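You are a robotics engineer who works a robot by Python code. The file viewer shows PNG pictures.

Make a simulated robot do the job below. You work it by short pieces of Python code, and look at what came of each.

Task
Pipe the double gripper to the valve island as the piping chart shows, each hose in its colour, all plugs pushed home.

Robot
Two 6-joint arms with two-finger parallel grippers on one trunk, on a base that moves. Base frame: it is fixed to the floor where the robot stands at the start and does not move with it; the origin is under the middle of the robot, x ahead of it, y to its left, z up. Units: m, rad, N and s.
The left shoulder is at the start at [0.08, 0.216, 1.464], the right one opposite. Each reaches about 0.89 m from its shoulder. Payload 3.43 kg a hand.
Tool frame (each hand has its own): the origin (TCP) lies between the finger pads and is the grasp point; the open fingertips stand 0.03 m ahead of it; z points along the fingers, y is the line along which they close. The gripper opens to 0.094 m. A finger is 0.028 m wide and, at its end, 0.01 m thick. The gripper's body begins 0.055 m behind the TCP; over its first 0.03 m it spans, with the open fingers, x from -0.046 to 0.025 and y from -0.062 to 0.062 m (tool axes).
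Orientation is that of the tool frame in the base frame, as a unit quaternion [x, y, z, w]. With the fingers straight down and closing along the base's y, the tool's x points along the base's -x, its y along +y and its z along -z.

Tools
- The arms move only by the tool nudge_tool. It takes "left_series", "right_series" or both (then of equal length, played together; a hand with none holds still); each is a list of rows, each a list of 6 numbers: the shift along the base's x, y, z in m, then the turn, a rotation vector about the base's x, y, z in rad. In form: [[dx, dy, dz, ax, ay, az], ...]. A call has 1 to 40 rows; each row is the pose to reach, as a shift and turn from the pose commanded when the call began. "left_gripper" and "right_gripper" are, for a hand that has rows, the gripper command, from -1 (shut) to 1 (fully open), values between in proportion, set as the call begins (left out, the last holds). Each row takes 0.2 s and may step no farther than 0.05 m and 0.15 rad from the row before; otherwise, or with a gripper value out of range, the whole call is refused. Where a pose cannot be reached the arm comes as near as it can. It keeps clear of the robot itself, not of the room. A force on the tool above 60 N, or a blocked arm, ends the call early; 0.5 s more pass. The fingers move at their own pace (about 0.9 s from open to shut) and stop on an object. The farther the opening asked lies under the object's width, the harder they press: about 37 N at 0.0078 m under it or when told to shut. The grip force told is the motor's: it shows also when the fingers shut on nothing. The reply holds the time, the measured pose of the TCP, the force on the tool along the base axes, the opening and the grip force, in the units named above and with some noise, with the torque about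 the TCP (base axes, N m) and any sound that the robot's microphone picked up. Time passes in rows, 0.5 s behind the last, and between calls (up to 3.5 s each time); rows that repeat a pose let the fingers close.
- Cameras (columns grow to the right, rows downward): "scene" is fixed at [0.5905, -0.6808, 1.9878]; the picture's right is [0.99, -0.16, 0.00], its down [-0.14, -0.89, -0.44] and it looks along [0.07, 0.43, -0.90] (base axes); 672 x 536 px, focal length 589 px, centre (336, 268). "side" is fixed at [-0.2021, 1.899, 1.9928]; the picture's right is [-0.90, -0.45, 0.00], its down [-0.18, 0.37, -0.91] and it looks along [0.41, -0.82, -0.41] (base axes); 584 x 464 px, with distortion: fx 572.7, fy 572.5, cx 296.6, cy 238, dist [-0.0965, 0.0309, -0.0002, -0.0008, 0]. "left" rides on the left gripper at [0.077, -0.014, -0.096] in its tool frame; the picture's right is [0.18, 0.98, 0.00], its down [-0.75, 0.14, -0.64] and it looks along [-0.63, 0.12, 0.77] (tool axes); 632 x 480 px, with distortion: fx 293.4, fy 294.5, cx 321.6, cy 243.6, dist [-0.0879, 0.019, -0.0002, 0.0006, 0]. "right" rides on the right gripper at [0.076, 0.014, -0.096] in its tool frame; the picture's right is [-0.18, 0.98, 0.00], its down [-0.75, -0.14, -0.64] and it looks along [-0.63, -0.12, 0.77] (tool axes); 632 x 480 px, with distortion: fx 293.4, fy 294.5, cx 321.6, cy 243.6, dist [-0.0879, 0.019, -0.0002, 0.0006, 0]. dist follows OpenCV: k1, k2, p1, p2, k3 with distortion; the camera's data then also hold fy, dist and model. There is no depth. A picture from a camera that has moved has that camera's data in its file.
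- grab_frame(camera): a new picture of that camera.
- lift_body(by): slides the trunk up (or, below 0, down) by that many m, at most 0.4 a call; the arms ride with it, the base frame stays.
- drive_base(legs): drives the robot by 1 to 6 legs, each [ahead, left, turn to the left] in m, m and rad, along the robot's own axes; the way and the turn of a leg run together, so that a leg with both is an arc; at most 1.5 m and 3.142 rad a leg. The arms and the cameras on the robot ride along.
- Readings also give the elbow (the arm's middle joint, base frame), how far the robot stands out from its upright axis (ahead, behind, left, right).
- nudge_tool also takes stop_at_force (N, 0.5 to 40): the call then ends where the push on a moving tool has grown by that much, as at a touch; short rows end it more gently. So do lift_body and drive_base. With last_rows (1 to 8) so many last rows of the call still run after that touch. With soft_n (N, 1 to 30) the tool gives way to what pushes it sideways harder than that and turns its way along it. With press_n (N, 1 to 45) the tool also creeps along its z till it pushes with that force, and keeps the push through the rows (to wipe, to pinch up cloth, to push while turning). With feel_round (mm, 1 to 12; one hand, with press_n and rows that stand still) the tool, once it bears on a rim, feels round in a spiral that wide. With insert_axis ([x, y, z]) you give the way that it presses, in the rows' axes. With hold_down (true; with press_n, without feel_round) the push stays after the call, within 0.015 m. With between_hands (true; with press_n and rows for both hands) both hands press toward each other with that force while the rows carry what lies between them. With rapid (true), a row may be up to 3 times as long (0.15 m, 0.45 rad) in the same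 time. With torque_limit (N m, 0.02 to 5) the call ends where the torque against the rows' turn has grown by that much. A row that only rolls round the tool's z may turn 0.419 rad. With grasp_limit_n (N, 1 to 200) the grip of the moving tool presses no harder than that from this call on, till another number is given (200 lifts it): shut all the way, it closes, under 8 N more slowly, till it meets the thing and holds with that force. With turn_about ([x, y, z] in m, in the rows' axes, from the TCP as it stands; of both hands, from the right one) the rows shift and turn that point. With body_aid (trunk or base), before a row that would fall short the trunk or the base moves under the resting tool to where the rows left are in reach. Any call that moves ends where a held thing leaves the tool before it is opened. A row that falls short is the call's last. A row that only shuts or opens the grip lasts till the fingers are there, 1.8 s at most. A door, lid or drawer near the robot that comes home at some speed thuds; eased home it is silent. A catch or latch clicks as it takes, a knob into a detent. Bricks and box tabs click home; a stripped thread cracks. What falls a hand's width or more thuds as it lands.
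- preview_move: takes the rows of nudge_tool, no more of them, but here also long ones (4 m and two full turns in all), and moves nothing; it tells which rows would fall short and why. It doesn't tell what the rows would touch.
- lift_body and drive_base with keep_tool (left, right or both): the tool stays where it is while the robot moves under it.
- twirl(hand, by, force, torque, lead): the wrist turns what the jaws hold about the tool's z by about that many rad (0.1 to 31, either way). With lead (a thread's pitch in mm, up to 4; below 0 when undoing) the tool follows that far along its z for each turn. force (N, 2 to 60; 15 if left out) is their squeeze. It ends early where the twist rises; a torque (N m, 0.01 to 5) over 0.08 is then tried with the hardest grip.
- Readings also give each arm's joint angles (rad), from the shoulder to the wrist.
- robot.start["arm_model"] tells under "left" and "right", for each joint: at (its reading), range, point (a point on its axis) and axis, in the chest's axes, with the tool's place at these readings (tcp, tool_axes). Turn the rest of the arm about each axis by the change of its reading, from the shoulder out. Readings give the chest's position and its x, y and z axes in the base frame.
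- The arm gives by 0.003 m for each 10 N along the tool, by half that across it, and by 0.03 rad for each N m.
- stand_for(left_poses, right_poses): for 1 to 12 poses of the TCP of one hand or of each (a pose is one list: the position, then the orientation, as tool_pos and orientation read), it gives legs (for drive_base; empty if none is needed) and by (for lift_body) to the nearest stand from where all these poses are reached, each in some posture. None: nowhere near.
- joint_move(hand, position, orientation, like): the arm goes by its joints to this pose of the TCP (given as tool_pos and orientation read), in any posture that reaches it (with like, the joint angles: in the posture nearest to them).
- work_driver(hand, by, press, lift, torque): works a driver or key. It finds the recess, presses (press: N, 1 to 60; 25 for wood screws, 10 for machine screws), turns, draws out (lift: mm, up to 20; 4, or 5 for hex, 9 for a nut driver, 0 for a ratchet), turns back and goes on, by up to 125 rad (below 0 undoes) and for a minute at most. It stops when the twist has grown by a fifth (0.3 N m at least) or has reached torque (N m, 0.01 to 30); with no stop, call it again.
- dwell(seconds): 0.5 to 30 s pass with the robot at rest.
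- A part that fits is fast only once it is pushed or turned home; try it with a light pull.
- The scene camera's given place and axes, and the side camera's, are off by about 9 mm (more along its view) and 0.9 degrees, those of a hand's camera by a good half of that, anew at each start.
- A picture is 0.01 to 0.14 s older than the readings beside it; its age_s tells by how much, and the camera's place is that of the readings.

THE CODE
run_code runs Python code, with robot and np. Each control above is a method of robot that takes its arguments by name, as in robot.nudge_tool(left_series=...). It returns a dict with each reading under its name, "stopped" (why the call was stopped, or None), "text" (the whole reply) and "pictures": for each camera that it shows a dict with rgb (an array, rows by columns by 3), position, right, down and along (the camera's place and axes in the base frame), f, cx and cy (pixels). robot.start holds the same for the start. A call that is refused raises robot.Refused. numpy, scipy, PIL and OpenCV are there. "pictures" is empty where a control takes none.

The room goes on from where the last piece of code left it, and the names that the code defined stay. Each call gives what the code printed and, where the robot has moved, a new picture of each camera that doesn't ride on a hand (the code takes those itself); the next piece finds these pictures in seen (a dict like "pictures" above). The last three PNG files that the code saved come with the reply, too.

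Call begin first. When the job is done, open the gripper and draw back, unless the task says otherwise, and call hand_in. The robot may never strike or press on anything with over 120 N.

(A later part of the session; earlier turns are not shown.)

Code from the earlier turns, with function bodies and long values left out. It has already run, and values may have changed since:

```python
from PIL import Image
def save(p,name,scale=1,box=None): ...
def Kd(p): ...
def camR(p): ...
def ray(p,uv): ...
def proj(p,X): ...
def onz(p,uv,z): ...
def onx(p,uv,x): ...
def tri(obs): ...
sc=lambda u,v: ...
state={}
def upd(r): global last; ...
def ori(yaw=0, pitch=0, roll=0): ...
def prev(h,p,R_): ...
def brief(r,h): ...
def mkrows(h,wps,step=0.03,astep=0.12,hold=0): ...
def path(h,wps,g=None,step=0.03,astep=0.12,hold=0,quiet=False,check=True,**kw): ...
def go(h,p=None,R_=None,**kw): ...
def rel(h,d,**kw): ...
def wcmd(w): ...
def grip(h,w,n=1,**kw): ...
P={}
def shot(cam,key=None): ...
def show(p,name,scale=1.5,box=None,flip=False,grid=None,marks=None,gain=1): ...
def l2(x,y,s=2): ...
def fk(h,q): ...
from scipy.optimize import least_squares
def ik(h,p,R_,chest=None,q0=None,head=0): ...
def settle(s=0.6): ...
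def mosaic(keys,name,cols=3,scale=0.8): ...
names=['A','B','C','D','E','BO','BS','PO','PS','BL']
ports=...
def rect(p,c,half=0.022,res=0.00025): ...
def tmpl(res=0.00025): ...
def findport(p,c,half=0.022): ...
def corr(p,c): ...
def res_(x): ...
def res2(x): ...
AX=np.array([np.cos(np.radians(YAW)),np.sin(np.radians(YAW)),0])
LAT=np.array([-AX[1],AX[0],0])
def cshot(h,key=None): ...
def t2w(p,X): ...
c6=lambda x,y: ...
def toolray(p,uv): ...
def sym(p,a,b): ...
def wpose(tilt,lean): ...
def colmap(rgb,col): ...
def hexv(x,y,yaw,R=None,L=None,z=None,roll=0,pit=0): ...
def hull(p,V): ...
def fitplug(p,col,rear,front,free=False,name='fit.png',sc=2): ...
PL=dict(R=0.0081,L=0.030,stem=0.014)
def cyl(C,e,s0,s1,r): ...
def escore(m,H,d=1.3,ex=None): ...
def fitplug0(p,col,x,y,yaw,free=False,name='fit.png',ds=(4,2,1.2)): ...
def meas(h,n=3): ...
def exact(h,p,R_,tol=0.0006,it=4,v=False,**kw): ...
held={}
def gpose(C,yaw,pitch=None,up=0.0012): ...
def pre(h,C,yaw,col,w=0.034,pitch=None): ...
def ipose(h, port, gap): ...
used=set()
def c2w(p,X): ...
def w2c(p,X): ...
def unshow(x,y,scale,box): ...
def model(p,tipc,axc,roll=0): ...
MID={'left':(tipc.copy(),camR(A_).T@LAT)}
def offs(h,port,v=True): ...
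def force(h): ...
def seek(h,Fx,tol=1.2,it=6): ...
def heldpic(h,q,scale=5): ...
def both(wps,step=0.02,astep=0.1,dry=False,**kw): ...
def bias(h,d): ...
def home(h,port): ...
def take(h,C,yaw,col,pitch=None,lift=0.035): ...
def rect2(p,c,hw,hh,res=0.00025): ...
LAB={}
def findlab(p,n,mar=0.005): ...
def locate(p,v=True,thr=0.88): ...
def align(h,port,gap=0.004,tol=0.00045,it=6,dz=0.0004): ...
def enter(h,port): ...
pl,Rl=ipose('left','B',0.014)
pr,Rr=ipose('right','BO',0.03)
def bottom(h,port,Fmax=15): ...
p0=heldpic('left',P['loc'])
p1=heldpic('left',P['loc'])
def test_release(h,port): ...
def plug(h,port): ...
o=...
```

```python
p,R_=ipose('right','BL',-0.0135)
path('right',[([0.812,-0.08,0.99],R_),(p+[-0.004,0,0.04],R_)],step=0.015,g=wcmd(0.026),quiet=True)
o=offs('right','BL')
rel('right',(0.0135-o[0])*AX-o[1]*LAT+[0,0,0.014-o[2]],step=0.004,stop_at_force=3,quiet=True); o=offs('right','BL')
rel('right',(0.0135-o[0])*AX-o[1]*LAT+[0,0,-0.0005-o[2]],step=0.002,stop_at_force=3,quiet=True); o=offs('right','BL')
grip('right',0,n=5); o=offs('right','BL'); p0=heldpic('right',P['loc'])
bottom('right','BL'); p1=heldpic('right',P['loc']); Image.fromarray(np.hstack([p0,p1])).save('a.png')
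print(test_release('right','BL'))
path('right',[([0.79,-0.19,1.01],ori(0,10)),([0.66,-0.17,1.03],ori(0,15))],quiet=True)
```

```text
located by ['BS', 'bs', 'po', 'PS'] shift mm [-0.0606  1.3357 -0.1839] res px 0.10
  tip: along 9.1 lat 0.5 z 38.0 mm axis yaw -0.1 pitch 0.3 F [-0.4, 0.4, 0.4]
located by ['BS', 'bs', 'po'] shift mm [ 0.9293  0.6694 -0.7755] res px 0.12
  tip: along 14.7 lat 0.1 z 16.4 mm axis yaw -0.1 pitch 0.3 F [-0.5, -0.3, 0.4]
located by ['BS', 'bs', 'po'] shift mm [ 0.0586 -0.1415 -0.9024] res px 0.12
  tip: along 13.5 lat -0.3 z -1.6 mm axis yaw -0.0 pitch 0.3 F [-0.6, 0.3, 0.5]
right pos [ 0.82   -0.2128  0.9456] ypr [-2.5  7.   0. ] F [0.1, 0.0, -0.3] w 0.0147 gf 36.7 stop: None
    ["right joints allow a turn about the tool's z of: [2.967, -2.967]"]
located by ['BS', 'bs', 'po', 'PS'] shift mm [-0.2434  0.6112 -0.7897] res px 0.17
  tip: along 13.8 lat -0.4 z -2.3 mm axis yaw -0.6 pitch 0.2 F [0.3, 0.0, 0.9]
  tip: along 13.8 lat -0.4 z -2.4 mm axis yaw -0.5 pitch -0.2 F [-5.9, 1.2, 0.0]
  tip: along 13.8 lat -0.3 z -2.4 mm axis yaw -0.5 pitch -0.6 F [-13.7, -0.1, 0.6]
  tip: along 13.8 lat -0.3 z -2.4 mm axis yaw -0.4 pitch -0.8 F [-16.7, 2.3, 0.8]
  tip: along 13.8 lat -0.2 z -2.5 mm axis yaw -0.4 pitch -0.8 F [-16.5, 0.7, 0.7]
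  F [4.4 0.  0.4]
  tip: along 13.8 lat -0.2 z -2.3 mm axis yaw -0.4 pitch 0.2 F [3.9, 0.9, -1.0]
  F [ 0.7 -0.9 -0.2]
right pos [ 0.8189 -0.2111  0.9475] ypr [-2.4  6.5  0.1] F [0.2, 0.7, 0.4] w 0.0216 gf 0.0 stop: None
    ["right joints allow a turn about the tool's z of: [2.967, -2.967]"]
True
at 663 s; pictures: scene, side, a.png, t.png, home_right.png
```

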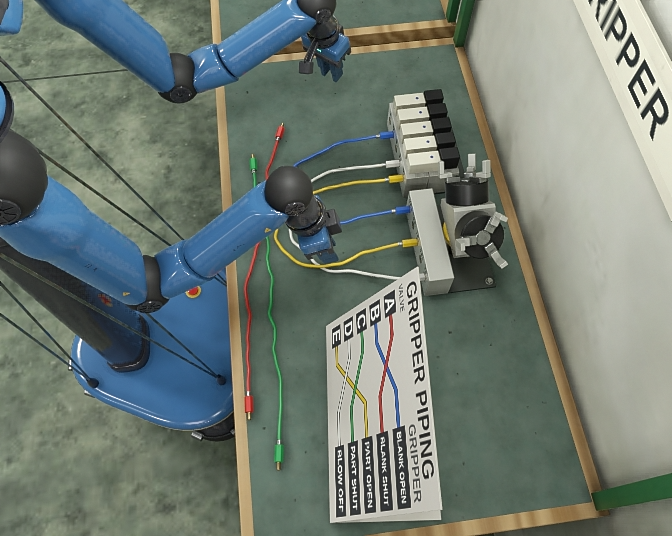

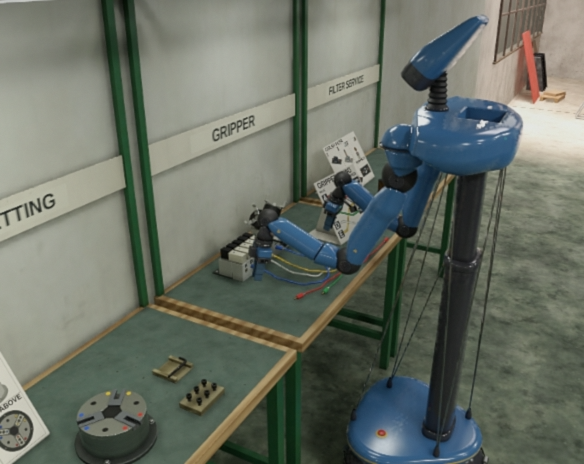

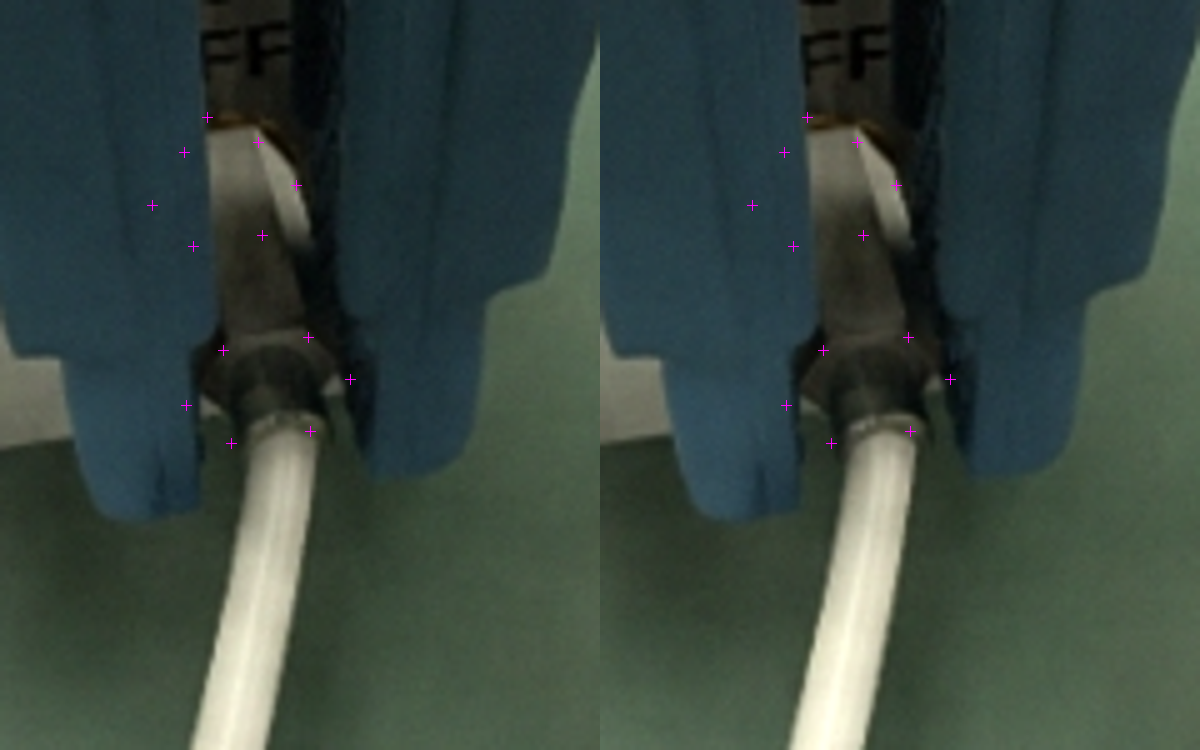

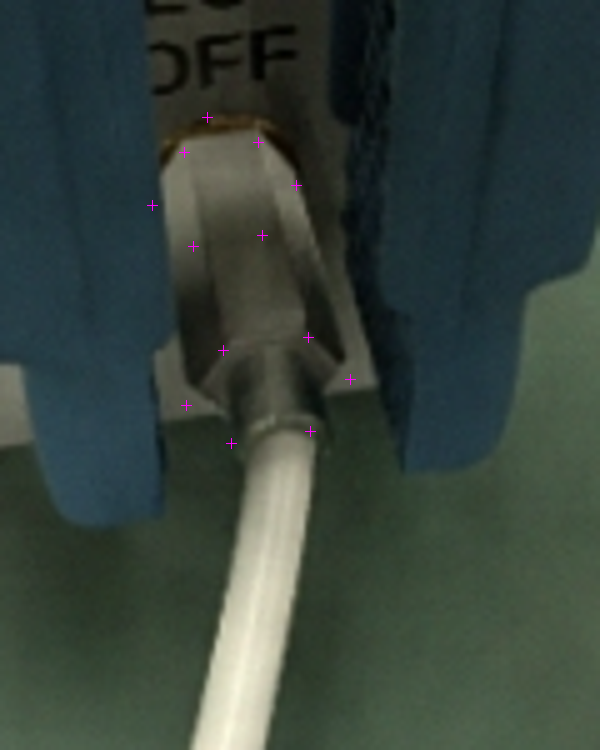

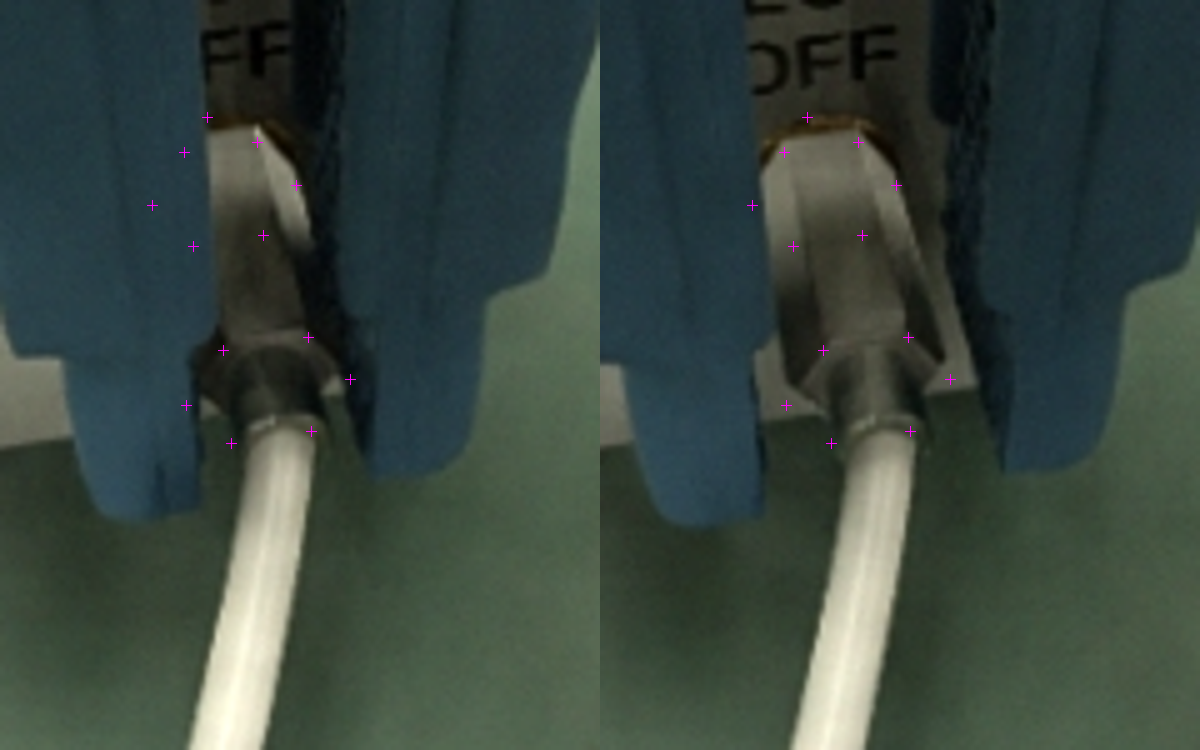

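```python
for nm,h,C,y_ in[('redL','left',[0.60,0.217,0.887],68),('redR','right',[0.475,-0.40,0.887],-92),('grL','left',[0.533,0.14,0.887],90),('grR','right',[0.517,-0.50,0.887],-92)]:
    for ch in([0.18,0,1.414],[0.18,0,1.464],[0.10,0,1.464]):
        out=[]
        for dz in(0,0.06):
            p,R_,e=gpose(C,y_); q,er,pp=ik(h,p+[0,0,dz],R_,ch,q0=last[h+'_joint angles']); out.append('%.3f %s'%(er,np.round(q[[0,1,3,4,5,6]],2)))
        print(nm,ch,*out)
```

```text
redL [0.18, 0, 1.414] 0.000 [-0.09 -0.06  1.95 -0.12 -1.86  1.24] 0.007 [-0.09 -0.03  2.1  -0.13 -2.01  1.22]
redL [0.18, 0, 1.464] 0.000 [-0.09 -0.08  1.81 -0.12 -1.7   1.26] 0.000 [-0.09 -0.05  1.98 -0.12 -1.89  1.24]
redL [0.1, 0, 1.464] 0.000 [-0.07  0.14  1.56 -0.12 -1.67  1.25] 0.000 [-0.07  0.16  1.72 -0.12 -1.85  1.23]
redR [0.18, 0, 1.414] 0.000 [ 0.61 -0.24  2.12 -0.11 -1.82  0.97] 0.002 [ 0.61 -0.19  2.28 -0.11 -2.01  0.95]
redR [0.18, 0, 1.464] 0.000 [ 0.61 -0.26  1.98 -0.1  -1.66  0.99] 0.000 [ 0.61 -0.23  2.15 -0.11 -1.85  0.97]
redR [0.1, 0, 1.464] 0.000 [ 0.47 -0.07  1.8  -0.11 -1.68  1.12] 0.000 [ 0.47 -0.04  1.97 -0.12 -1.87  1.1 ]
grL [0.18, 0, 1.414] 0.000 [-0.38 -0.15  2.05 -0.12 -1.94  1.91] 0.021 [-0.38 -0.16  2.22 -0.13 -2.01  1.89]
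grL [0.18, 0, 1.464] 0.000 [-0.38 -0.17  1.91 -0.12 -1.78  1.93] 0.000 [-0.38 -0.15  2.07 -0.12 -1.97  1.91]
grL [0.1, 0, 1.464] 0.000 [-0.3   0.04  1.69 -0.12 -1.76  1.85] 0.000 [-0.3   0.06  1.85 -0.13 -1.95  1.83]
grR [0.18, 0, 1.414] 0.000 [ 0.77  0.03  1.86 -0.09 -1.8   0.81] 0.000 [ 0.77  0.07  2.   -0.1  -1.99  0.79]
grR [0.18, 0, 1.464] 0.000 [ 0.77  0.01  1.72 -0.09 -1.65  0.83] 0.000 [ 0.77  0.03  1.89 -0.09 -1.83  0.81]
grR [0.1, 0, 1.464] 0.000 [ 0.64  0.18  1.51 -0.1  -1.62  0.96] 0.000 [ 0.64  0.2   1.68 -0.1  -1.81  0.94]
at 663 s; pictures: none, as the robot has not moved
```

```python
r=upd(robot.lift_body(by=0.05)); r=upd(robot.drive_base(legs=[[-0.08,0,0]])); print(r['stopped'],r['robot x, y, heading'],r['chest position'])
path('right',[([0.50,-0.25,1.02],ori(-35,12)),([0.48,-0.37,0.97],ori(-90,10))],g=wcmd(0.05),quiet=True)
path('left',[([0.60,0.19,0.97],ori(68,10))],g=wcmd(0.05),quiet=True)
settle(); cshot('left','a'); cshot('right','b'); show(P['a'],'a.png',2,flip=True); show(P['b'],'b.png',2,flip=True,gain=1.5)
```

```text
None [0.1013, 0.0018, -0.005] [0.0953, 0.0008, 1.4634]
at 672 s; pictures: scene, side, a.png, b.png
```

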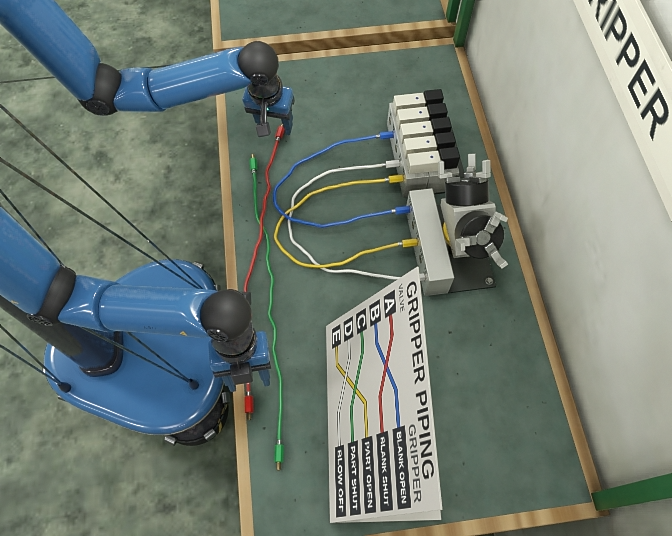

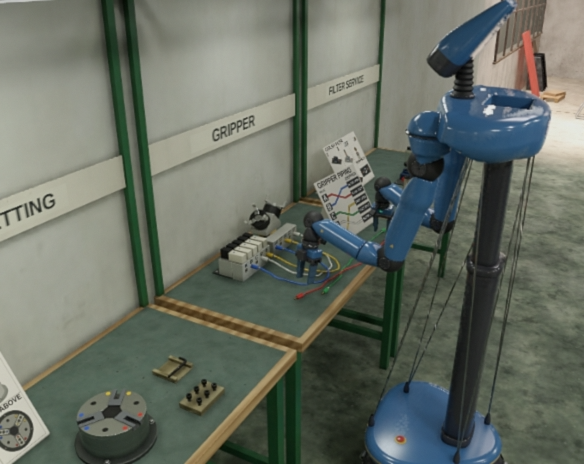

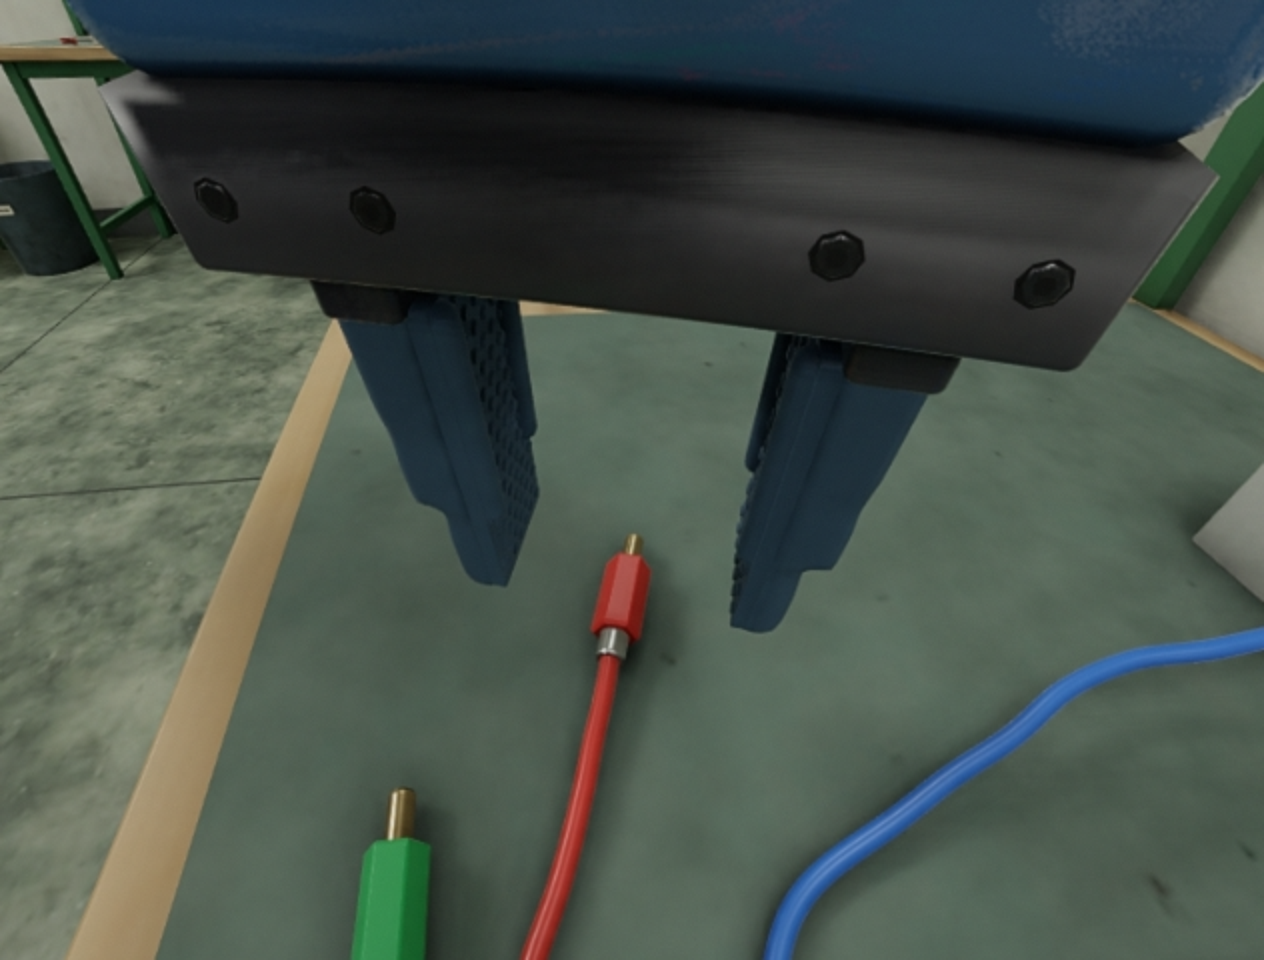

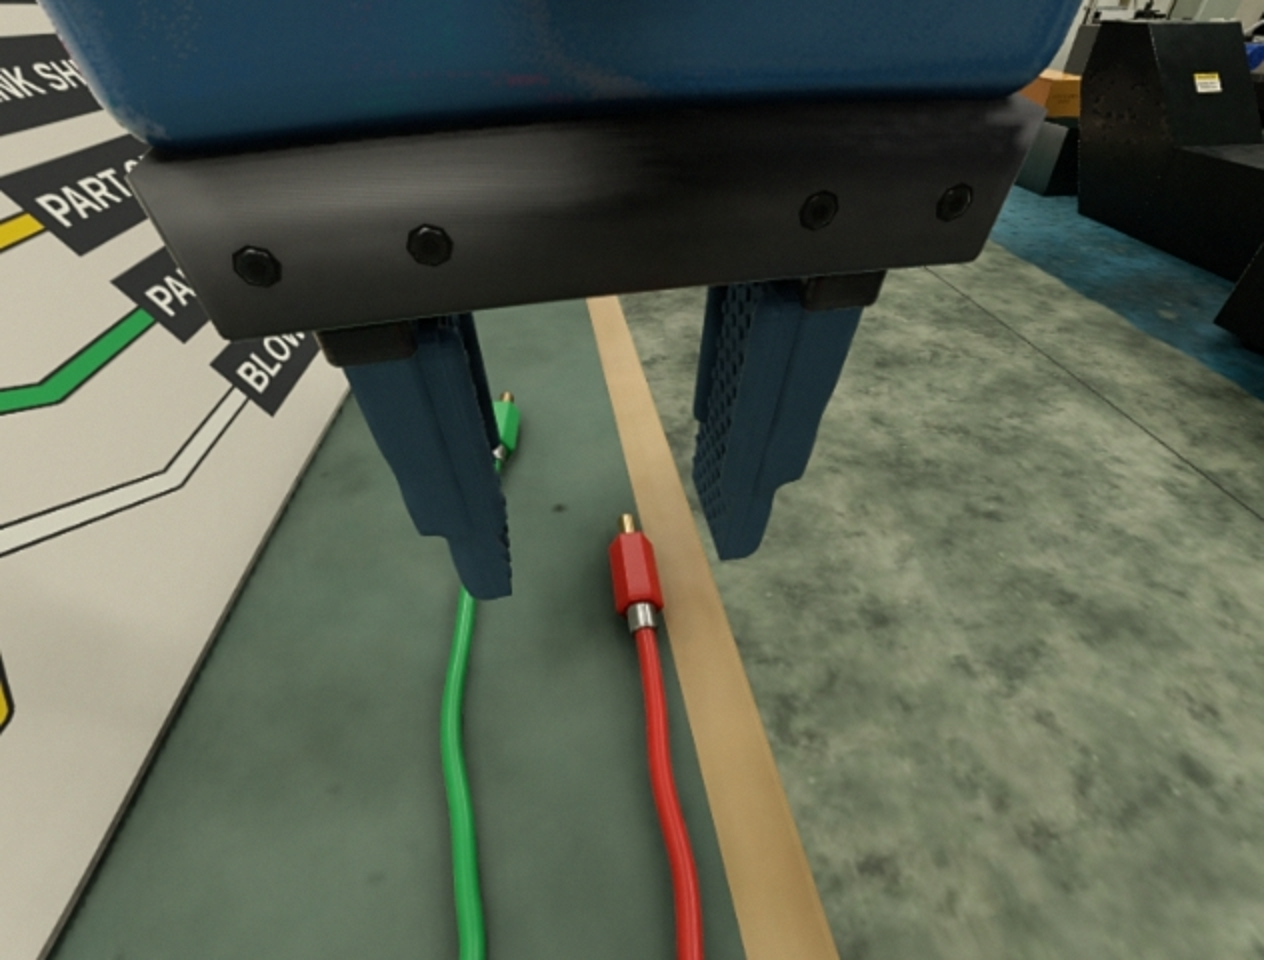

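```python
C,y_=fitplug(P['b'],'red',(639,603),(630,545),name=None)
C,y_=pre('right',C,y_,'red',w=0.032)
take('right',C,y_,'red',lift=0.025); rel('right',[0.005,0.015,0],quiet=True); bias('right',0.0009)
settle(); cshot('left','a')
C,y_=fitplug(P['a'],'red',(617,628),(629,566),name=None)
C,y_=pre('left',C,y_,'red',w=0.032)
take('left',C,y_,'red',lift=0.025)
Image.fromarray(np.vstack([np.array(Image.open('take_%s.png'%h)) for h in('left','right')])).save('a.png')
```

```text
red plug [ 0.4701 -0.4027  0.887 ] yaw -94.5 [] score 1.01
red plug [ 0.4703 -0.4007  0.887 ] yaw -94.3 [] score 0.97
right pos [ 0.4692 -0.3929  0.911 ] ypr [-94.5   7.3   0.3] F [0.4, -0.6, -0.1] w 0.0313 gf 0.1 stop: stopped in row 7 (right hand): the force on the tool changed by as much as was asked; the commanded pose now lies on the row's line, as far along as the tool got
    ["right joints allow a turn about the tool's z of: [1.745, -4.014]", "stopped in row 7 (right hand): the force on the tool changed by as much as was asked; the commanded pose now lies on the row's line, as far along as the tool got"]
at grasp err [ 0.0154 -2.5182 -0.1826] F [-0.5, -0.1, -0.2]
red plug [ 0.4708 -0.4014  0.887 ] yaw -94.1 [] score 0.84
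stand-out vs reference mm -2.1
at grasp err [-1.5846  0.5818 -0.4826] F [0.9, 0.0, 0.1]
red plug [ 0.4699 -0.4014  0.887 ] yaw -94.0 [] score 0.84
stand-out vs reference mm -0.0
centring shift mm -2.4, turn deg 0.6
tip in tool [-0.0353  0.      0.0299]
right pos [ 0.4696 -0.3911  0.9119] ypr [-94.5   7.3   0.3] F [-0.7, -0.1, 0.9] w 0.0145 gf 37.0 stop: None
    ["right joints allow a turn about the tool's z of: [1.745, -4.014]"]
red plug [0.6085 0.2294 0.887 ] yaw 71.4 [] score 0.99
red plug [0.6082 0.2293 0.887 ] yaw 71.3 [] score 0.95
at grasp err [-0.182  -0.7642  2.6174] F [0.9, 0.1, -0.2]
red plug [0.6076 0.2281 0.887 ] yaw 71.3 [] score 0.81
stand-out vs reference mm 0.5
centring shift mm 0.3, turn deg -0.0
tip in tool [-0.0333  0.      0.0327]
left pos [0.6053 0.2198 0.9149] ypr [71.5  7.2 -0.1] F [-0.4, 0.5, -0.2] w 0.0146 gf 37.3 stop: None
    ["left joints allow a turn about the tool's z of: [4.189, -1.745]"]
at 695 s; pictures: scene, side, t.png, take_left.png, a.png
```

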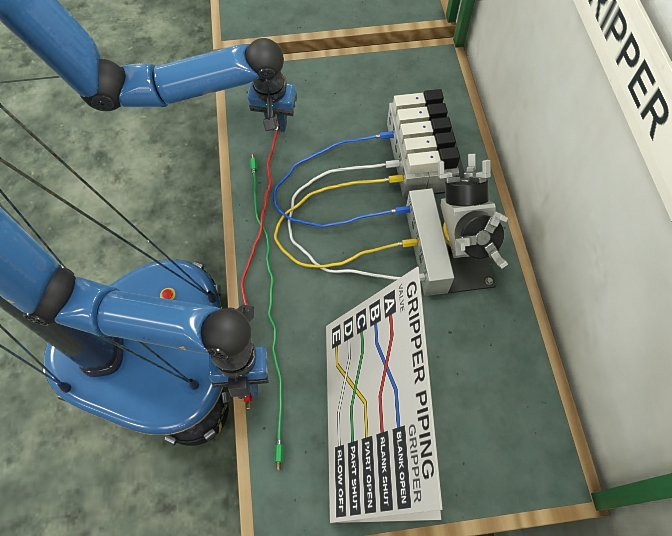

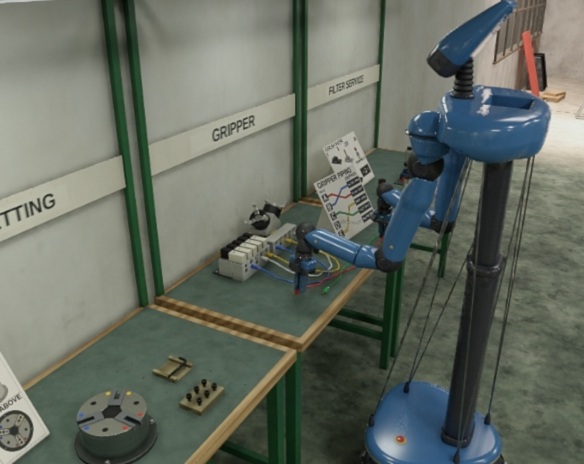

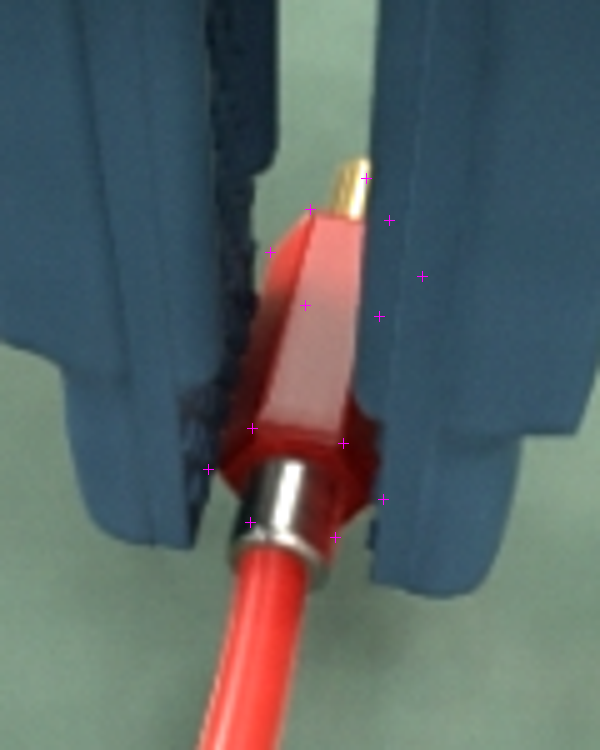

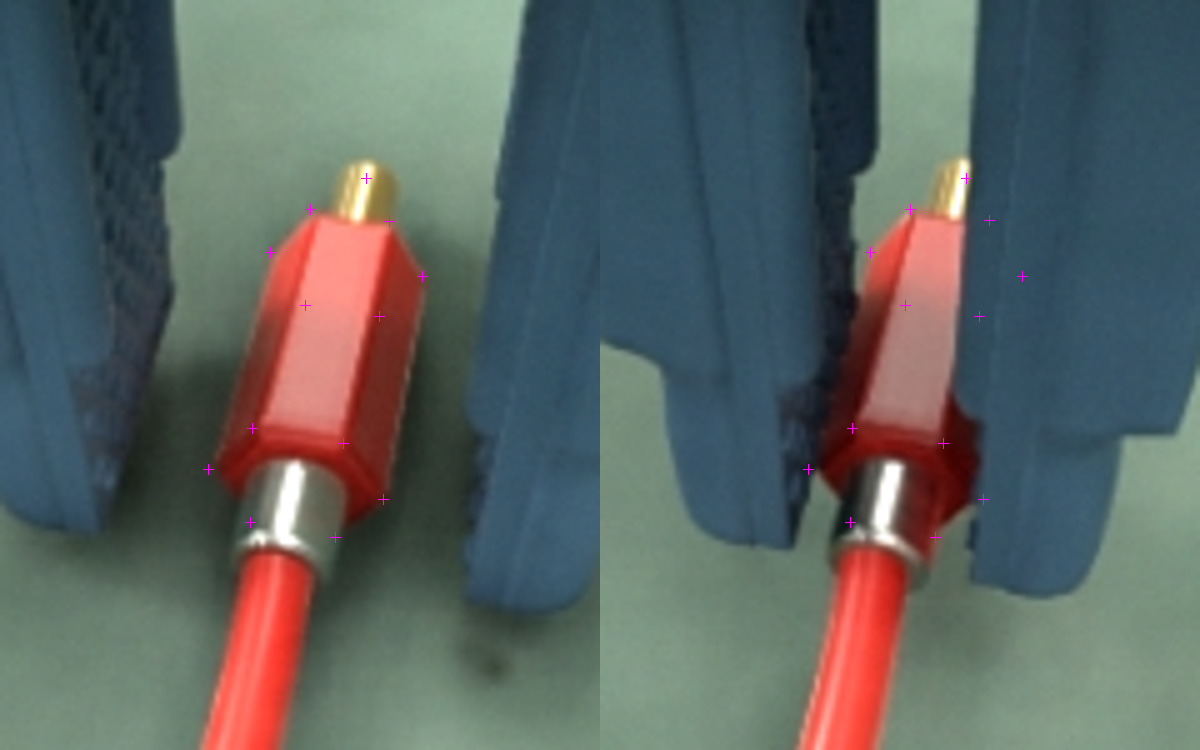

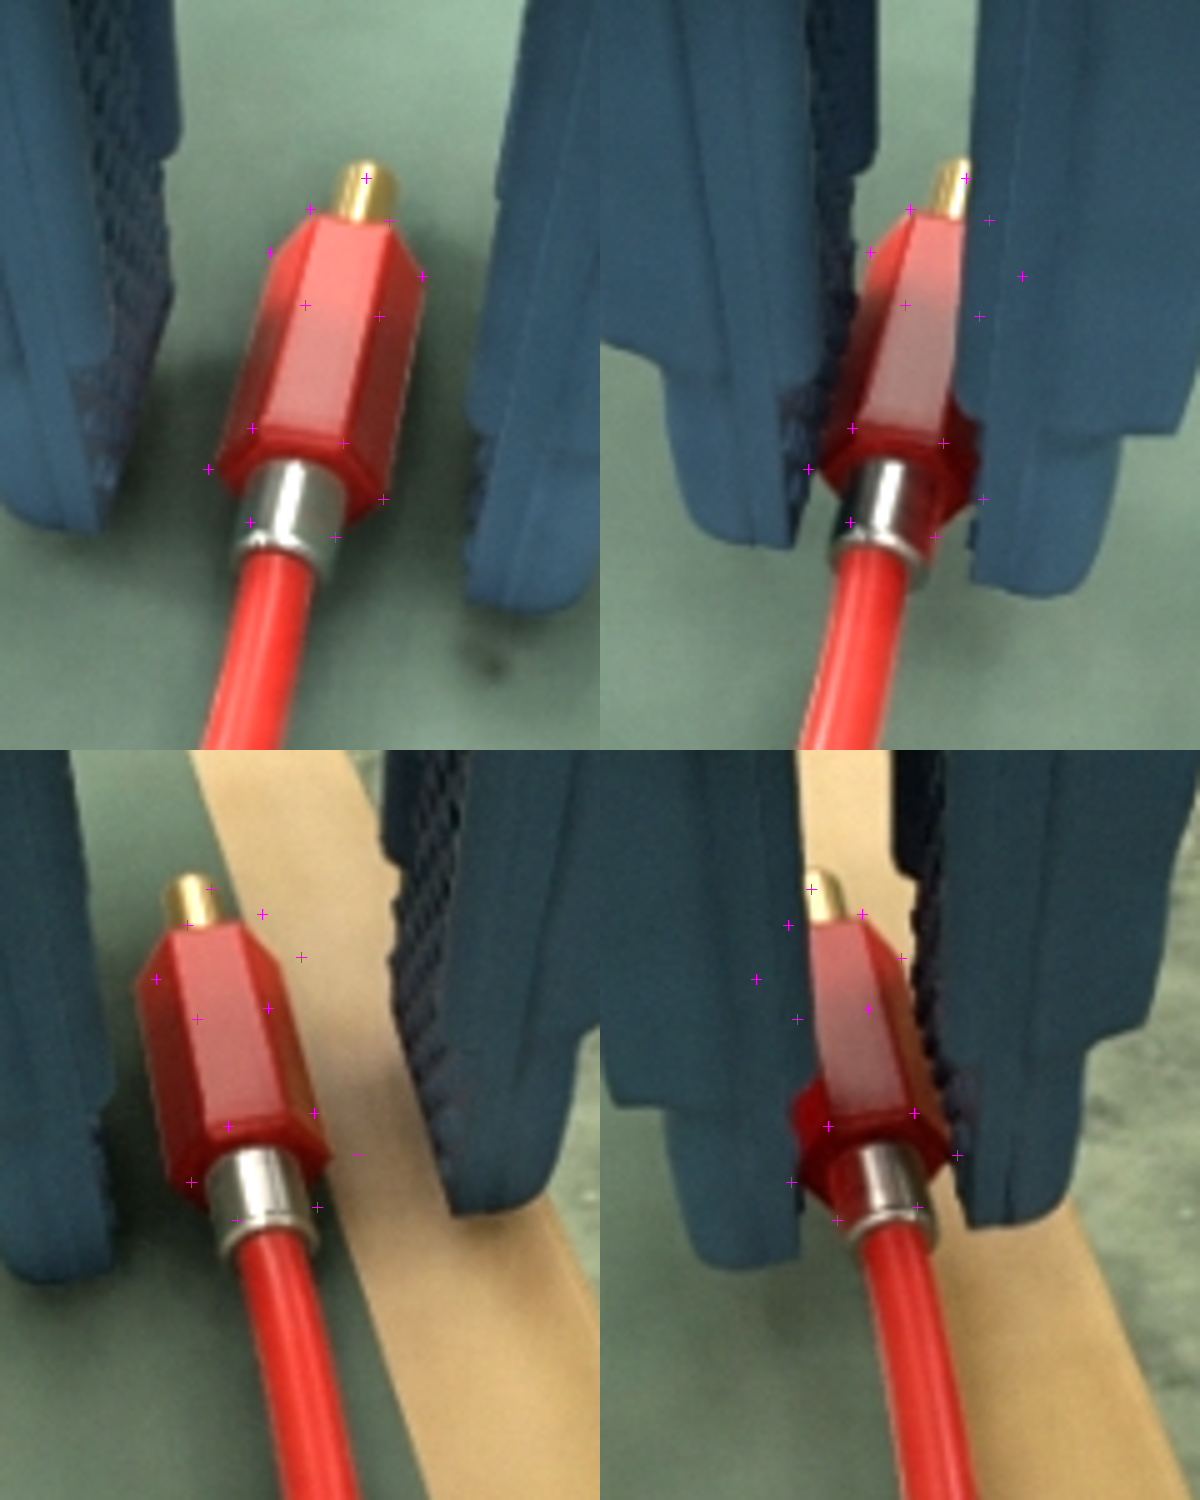

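```python
rel('left',[0,0,-0.027],step=0.002,stop_at_force=2.5); grip('left',0.032,n=3)
def take(h,C,yaw,col,pitch=None,lift=0.035,approach=True):
    p,R_,e=gpose(C,yaw,pitch)
    if approach:
        settle(0.6); go(h,p+[0,0,0.010],R_,quiet=True,check=False,stop_at_force=3.5); settle(0.6)
        r=rel(h,p-state[h][0],step=0.002,stop_at_force=3.5,quiet=True)
    else: r=dict(stopped=None)
    if not r['stopped']:
        settle(0.5); r=rel(h,[0,0,-0.006],step=0.001,stop_at_force=2.5,quiet=True)
    rel(h,[0,0,0.0007],quiet=True)
    for it in range(2):
        settle(0.8); q=cshot(h,'gopen'+h); print('at grasp err',(state[h][0]-p)*1000,'F',last[h+'_wrist_force'])
        C2,y2=fitplug0(q,col,C[0],C[1],yaw,name=None,ds=(4,2,1.2))
        if np.linalg.norm(C2-C)>0.005 or abs(y2-yaw)>6: raise RuntimeError('fit differs')
        e=np.array([np.cos(np.radians(y2)),np.sin(np.radians(y2)),0]); cen=w2c(q,C2); axc=camR(q).T@e
        m0,n=MID[h]; out=(cen+axc*(PL['L']/2+PL['stem'])-m0)@axc
        print('stand-out vs reference mm %.1f'%(out*1000))
        if it==1 or out>(-0.0015 if h=='left' else -0.002): break
        rel(h,e*(out+0.0005),step=0.002,stop_at_force=3.5,quiet=True)
    print('centring shift mm %.1f, turn deg %.1f'%(((m0-cen)@n)*1000,np.degrees(axc@n)))
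    cen=cen+n*((m0-cen)@n); axc=axc-n*(axc@n); axc/=np.linalg.norm(axc)
    tipc=cen+axc*(PL['L']/2+PL['stem'])
    p0,R0=state[h]; t=R0.inv().apply(c2w(q,tipc)-p0); ax=R0.inv().apply(camR(q)@axc); t[1]=0; ax[1]=0
    held[h]=dict(tip=t,ax=ax/np.linalg.norm(ax),tipc=tipc,axc=axc); print('tip in tool',t)
    r=grip(h,0,n=5,grasp_limit_n=200); cshot(h,'g0'+h)
    if lift: rel(h,[0,0,lift],step=0.012,quiet=True); settle(0.5)
    cshot(h,'g1'+h)
    Image.fromarray(np.hstack([heldpic(h,P[k+h]) for k in('gopen','g1')])).save('take_%s.png'%h)
settle(); C,y_=fitplug0(cshot('left'),'red',C[0],C[1],y_,name=None,ds=(6,3,1.5))
take('left',C,y_,'red',lift=0.025,approach=False)
```

```text
left pos [0.6054 0.2214 0.9135] ypr [71.2  7.1  0. ] F [0.0, -0.3, 2.2] w 0.0146 gf 36.8 stop: stopped in row 14 (left hand): the force on the tool changed by as much as was asked; the commanded pose now lies on the row's line, as far along as the tool got
    ["left joints allow a turn about the tool's z of: [4.189, -1.745]", "stopped in row 14 (left hand): the force on the tool changed by as much as was asked; the commanded pose now lies on the row's line, as far along as the tool got"]
left pos [0.6038 0.2192 0.9153] ypr [71.2  7.1  0. ] F [-0.7, -0.1, -0.6] w 0.0315 gf 0.1 stop: None
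    ["left joints allow a turn about the tool's z of: [4.189, -1.745]"]
red plug [0.6094 0.2294 0.887 ] yaw 71.3 [] score 0.85
left pos [0.6053 0.2212 0.9126] ypr [71.2  7.1  0. ] F [-0.9, 1.0, 1.6] w 0.0315 gf 0.2 stop: stopped in row 6 (left hand): the force on the tool changed by as much as was asked; the commanded pose now lies on the row's line, as far along as the tool got
    ["left joints allow a turn about the tool's z of: [4.189, -1.745]", "stopped in row 6 (left hand): the force on the tool changed by as much as was asked; the commanded pose now lies on the row's line, as far along as the tool got"]
at grasp err [-0.1174  0.355  -1.1826] F [-0.3, 0.4, 0.3]
red plug [0.609  0.2299 0.887 ] yaw 71.2 [] score 0.87
stand-out vs reference mm 1.3
centring shift mm -0.2, turn deg -0.0
tip in tool [-0.0343  0.      0.0289]
left pos [0.6065 0.2211 0.9112] ypr [71.2  7.1  0. ] F [0.1, -0.5, -0.5] w 0.0149 gf 36.4 stop: None
    ["left joints allow a turn about the tool's z of: [4.189, -1.745]"]
at 707 s; pictures: scene, side, t.png, take_left.png
```

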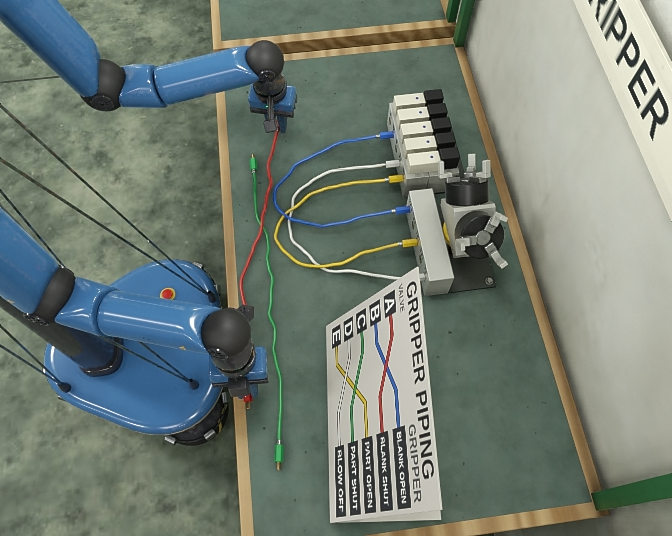

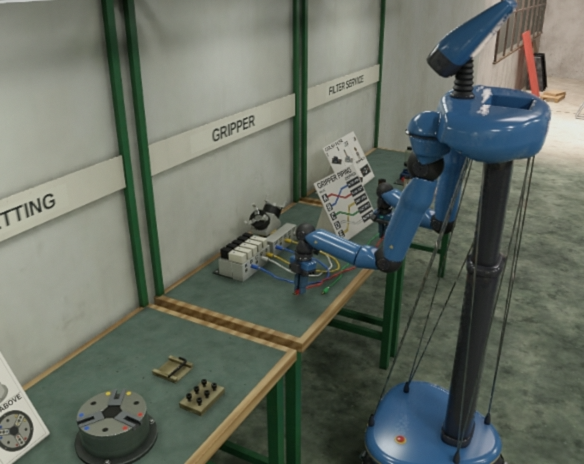

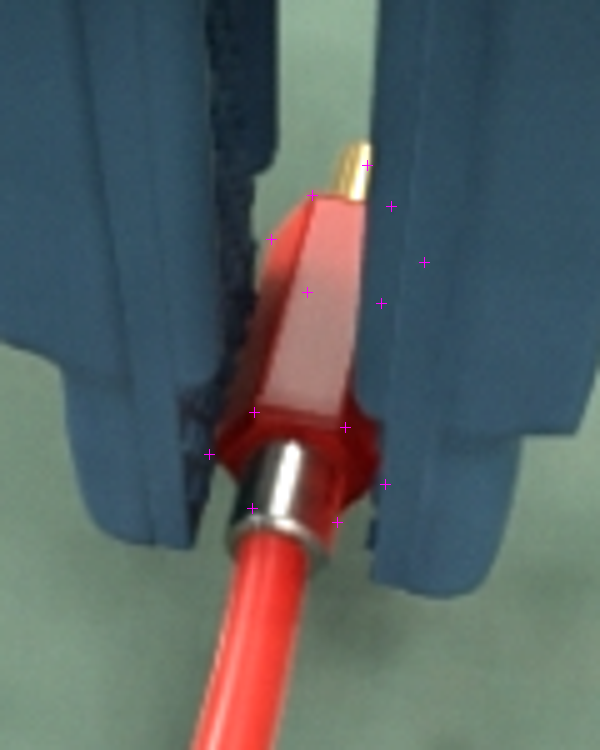

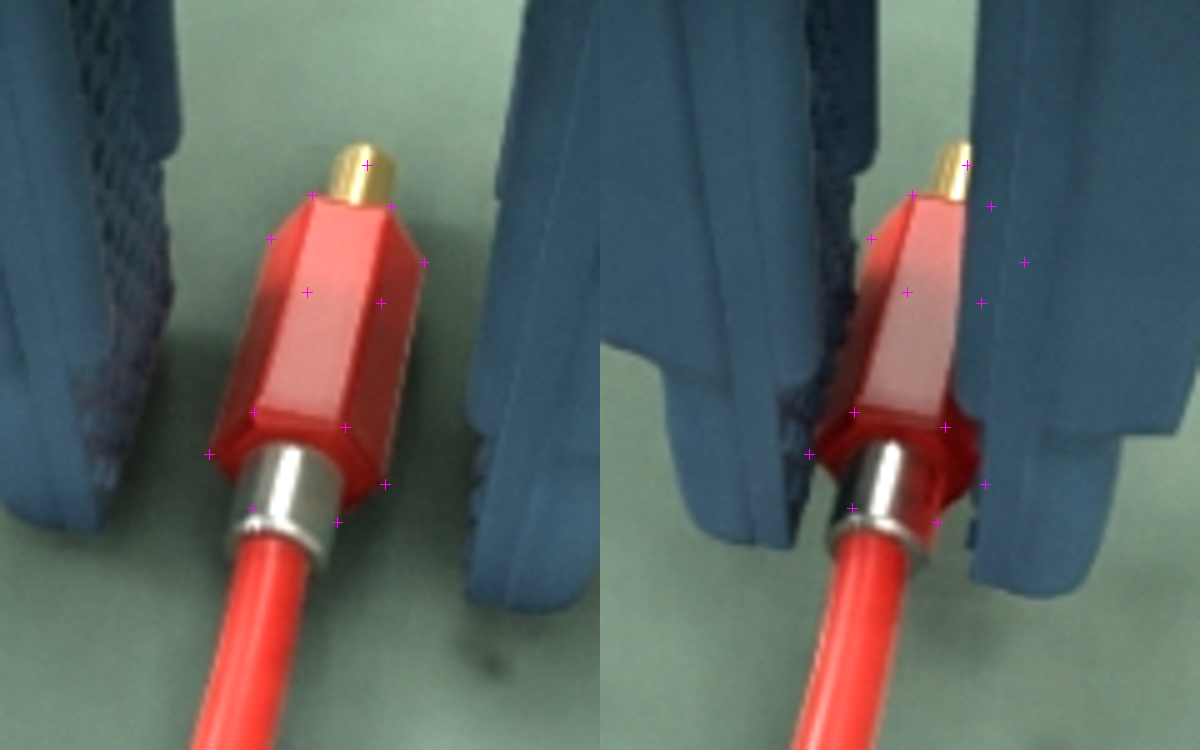

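```python
both([(([0.61,0.215,1.0],ori(50,15)),([0.50,-0.35,1.0],ori(-55,15))),(([0.63,0.21,1.12],ori(30,38)),([0.56,-0.27,1.12],ori(-25,38))),(([0.66,0.19,1.28],ori(5,62)),([0.66,-0.10,1.28],ori(0,62)))])
r=upd(robot.drive_base(legs=[[0.08,0,0]])); print(r['stopped'],r['robot x, y, heading']); r=upd(robot.lift_body(by=-0.05)); settle()
both([(([0.72,0.19,1.15],ori(0,47)),([0.71,-0.095,1.15],ori(0,47))),(([0.75,0.19,1.06],ori(0,25)),([0.74,-0.092,1.06],ori(0,25)))],step=0.012)
```

```text
left pos [0.6602 0.1921 1.2811] ypr [ 5.3 61.8 -0.1] F [-0.6, -0.2, -0.1] w 0.0148 gf 37.3 stop: None
    ["left joints allow a turn about the tool's z of: [2.967, -2.793]", "right joints allow a turn about the tool's z of: [2.793, -3.142]"]
right pos [ 0.66   -0.1016  1.2796] ypr [-0.  62.3  0.3] F [-0.2, -0.4, -0.5] w 0.0146 gf 37.2 stop: None
    ["left joints allow a turn about the tool's z of: [2.967, -2.793]", "right joints allow a turn about the tool's z of: [2.793, -3.142]"]
None [0.1785, 0.0001, 0.002]
left pos [0.7514 0.1904 1.0612] ypr [-0.1 25.1  0. ] F [-0.5, -0.1, 0.2] w 0.0148 gf 37.0 stop: None
    ["left joints allow a turn about the tool's z of: [2.967, -2.967]", "right joints allow a turn about the tool's z of: [2.618, -3.142]"]
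right pos [ 0.741  -0.0914  1.0589] ypr [ 0.2 24.8  0.1] F [0.2, 0.5, -0.4] w 0.0145 gf 37.0 stop: None
    ["left joints allow a turn about the tool's z of: [2.967, -2.967]", "right joints allow a turn about the tool's z of: [2.618, -3.142]"]
at 721 s; pictures: scene, side
```

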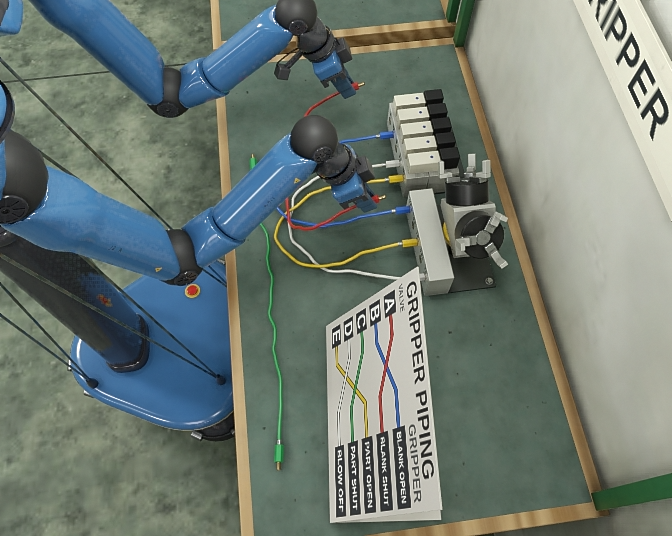

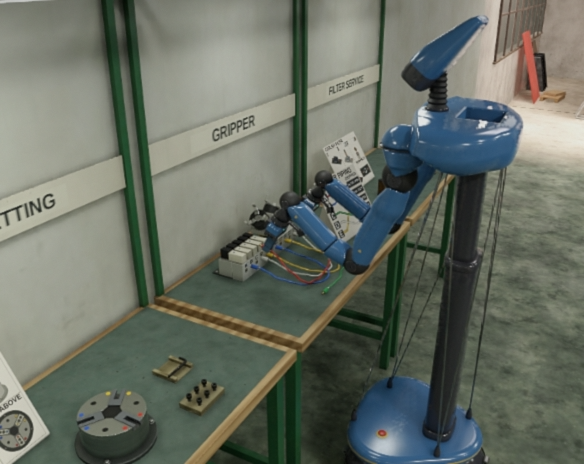

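```python
pl,Rl=ipose('left','A',0.016); pr,Rr=ipose('right','BS',0.025)
both([((pl+[-0.015,0,0.03],Rl),(pr+[-0.01,0,0.03],Rr)),((pl,Rl),(pr,Rr))],step=0.01)
o=offs('left','A'); show(P['loc'],'a.png',1.5,flip=True,gain=1.2,marks=proj(P['loc'],[ports['A']]))
print(plug('left','A'))
```

```text
left pos [0.8069 0.1877 0.9443] ypr [-2.  7.  0.] F [0.3, 0.4, -0.8] w 0.0148 gf 36.7 stop: None
    ["left joints allow a turn about the tool's z of: [2.967, -2.967]", "right joints allow a turn about the tool's z of: [2.618, -3.142]"]
right pos [ 0.7875 -0.0931  0.9452] ypr [-2.1  7.6  0.1] F [0.0, 0.6, 0.3] w 0.0145 gf 36.9 stop: None
    ["left joints allow a turn about the tool's z of: [2.967, -2.967]", "right joints allow a turn about the tool's z of: [2.618, -3.142]"]
located by ['C', 'd'] shift mm [0.6906 0.2338 0.6699] res px 0.03
  tip: along -13.6 lat -0.6 z -3.1 mm axis yaw 0.0 pitch -0.2 F [0.5, -0.1, -0.9]
located by ['C', 'd'] shift mm [0.7268 0.2508 0.6602] res px 0.02
  tip: along -13.6 lat -0.5 z -3.1 mm axis yaw 0.1 pitch -0.3 F [-0.3, 0.2, -0.1]
  tip: along -5.0 lat -1.3 z 0.5 mm axis yaw 0.1 pitch -0.2 F [-0.1, 0.6, 0.0]
  tip: along -4.7 lat -0.6 z 0.7 mm axis yaw 0.0 pitch -0.2 F [-0.7, 0.2, 0.7]
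  tip: along -3.2 lat 0.3 z 1.2 mm axis yaw 0.0 pitch -0.1 F [0.3, 0.0, -0.2]
  tip: along -4.1 lat -0.5 z 0.8 mm axis yaw 0.0 pitch -0.1 F [0.0, 0.3, 0.0]
  tip: along -4.8 lat 0.7 z 0.3 mm axis yaw 0.1 pitch -0.2 F [0.1, 0.6, -0.4]
  tip: along -4.3 lat -0.2 z 0.3 mm axis yaw 0.0 pitch -0.3 F [0.0, 0.1, -0.5]
  tip: along 3.8 lat 0.2 z -0.7 mm axis yaw -0.0 pitch -0.6 F [-2.3, -2.5, -3.6]
  tip: along 7.6 lat 0.0 z -1.0 mm axis yaw -0.0 pitch -0.4 F [-4.0, -0.7, -0.4]
  tip: along 8.5 lat 0.1 z -0.8 mm axis yaw 0.2 pitch -0.7 F [-6.7, 2.2, -0.5]
  tip: along 9.7 lat 0.1 z -0.9 mm axis yaw 0.1 pitch -0.7 F [-10.4, 1.5, 1.2]
   ['heard: snap']
  tip: along 14.3 lat 0.1 z -0.9 mm axis yaw 0.1 pitch -0.6 F [-10.1, 1.1, 2.0]
snap True
  tip: along 14.3 lat 0.1 z -1.0 mm axis yaw 0.2 pitch -0.9 F [-17.6, 1.6, 2.1]
  tip: along 14.3 lat 0.1 z -1.0 mm axis yaw 0.2 pitch -0.9 F [-15.9, 1.4, 1.6]
  F [ 3.  -0.9 -0.5]
  tip: along 14.3 lat 0.1 z -0.9 mm axis yaw -0.0 pitch 0.1 F [2.5, -1.4, -0.1]
  F [0.  0.  3.7]
left pos [0.8352 0.187  0.9447] ypr [-1.9  7.2 -0.1] F [0.3, -0.2, 0.2] w 0.0214 gf 0.1 stop: None
    ["left joints allow a turn about the tool's z of: [2.967, -2.967]"]
True
at 767 s; pictures: scene, side, a.png, t.png, home_left.png
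```

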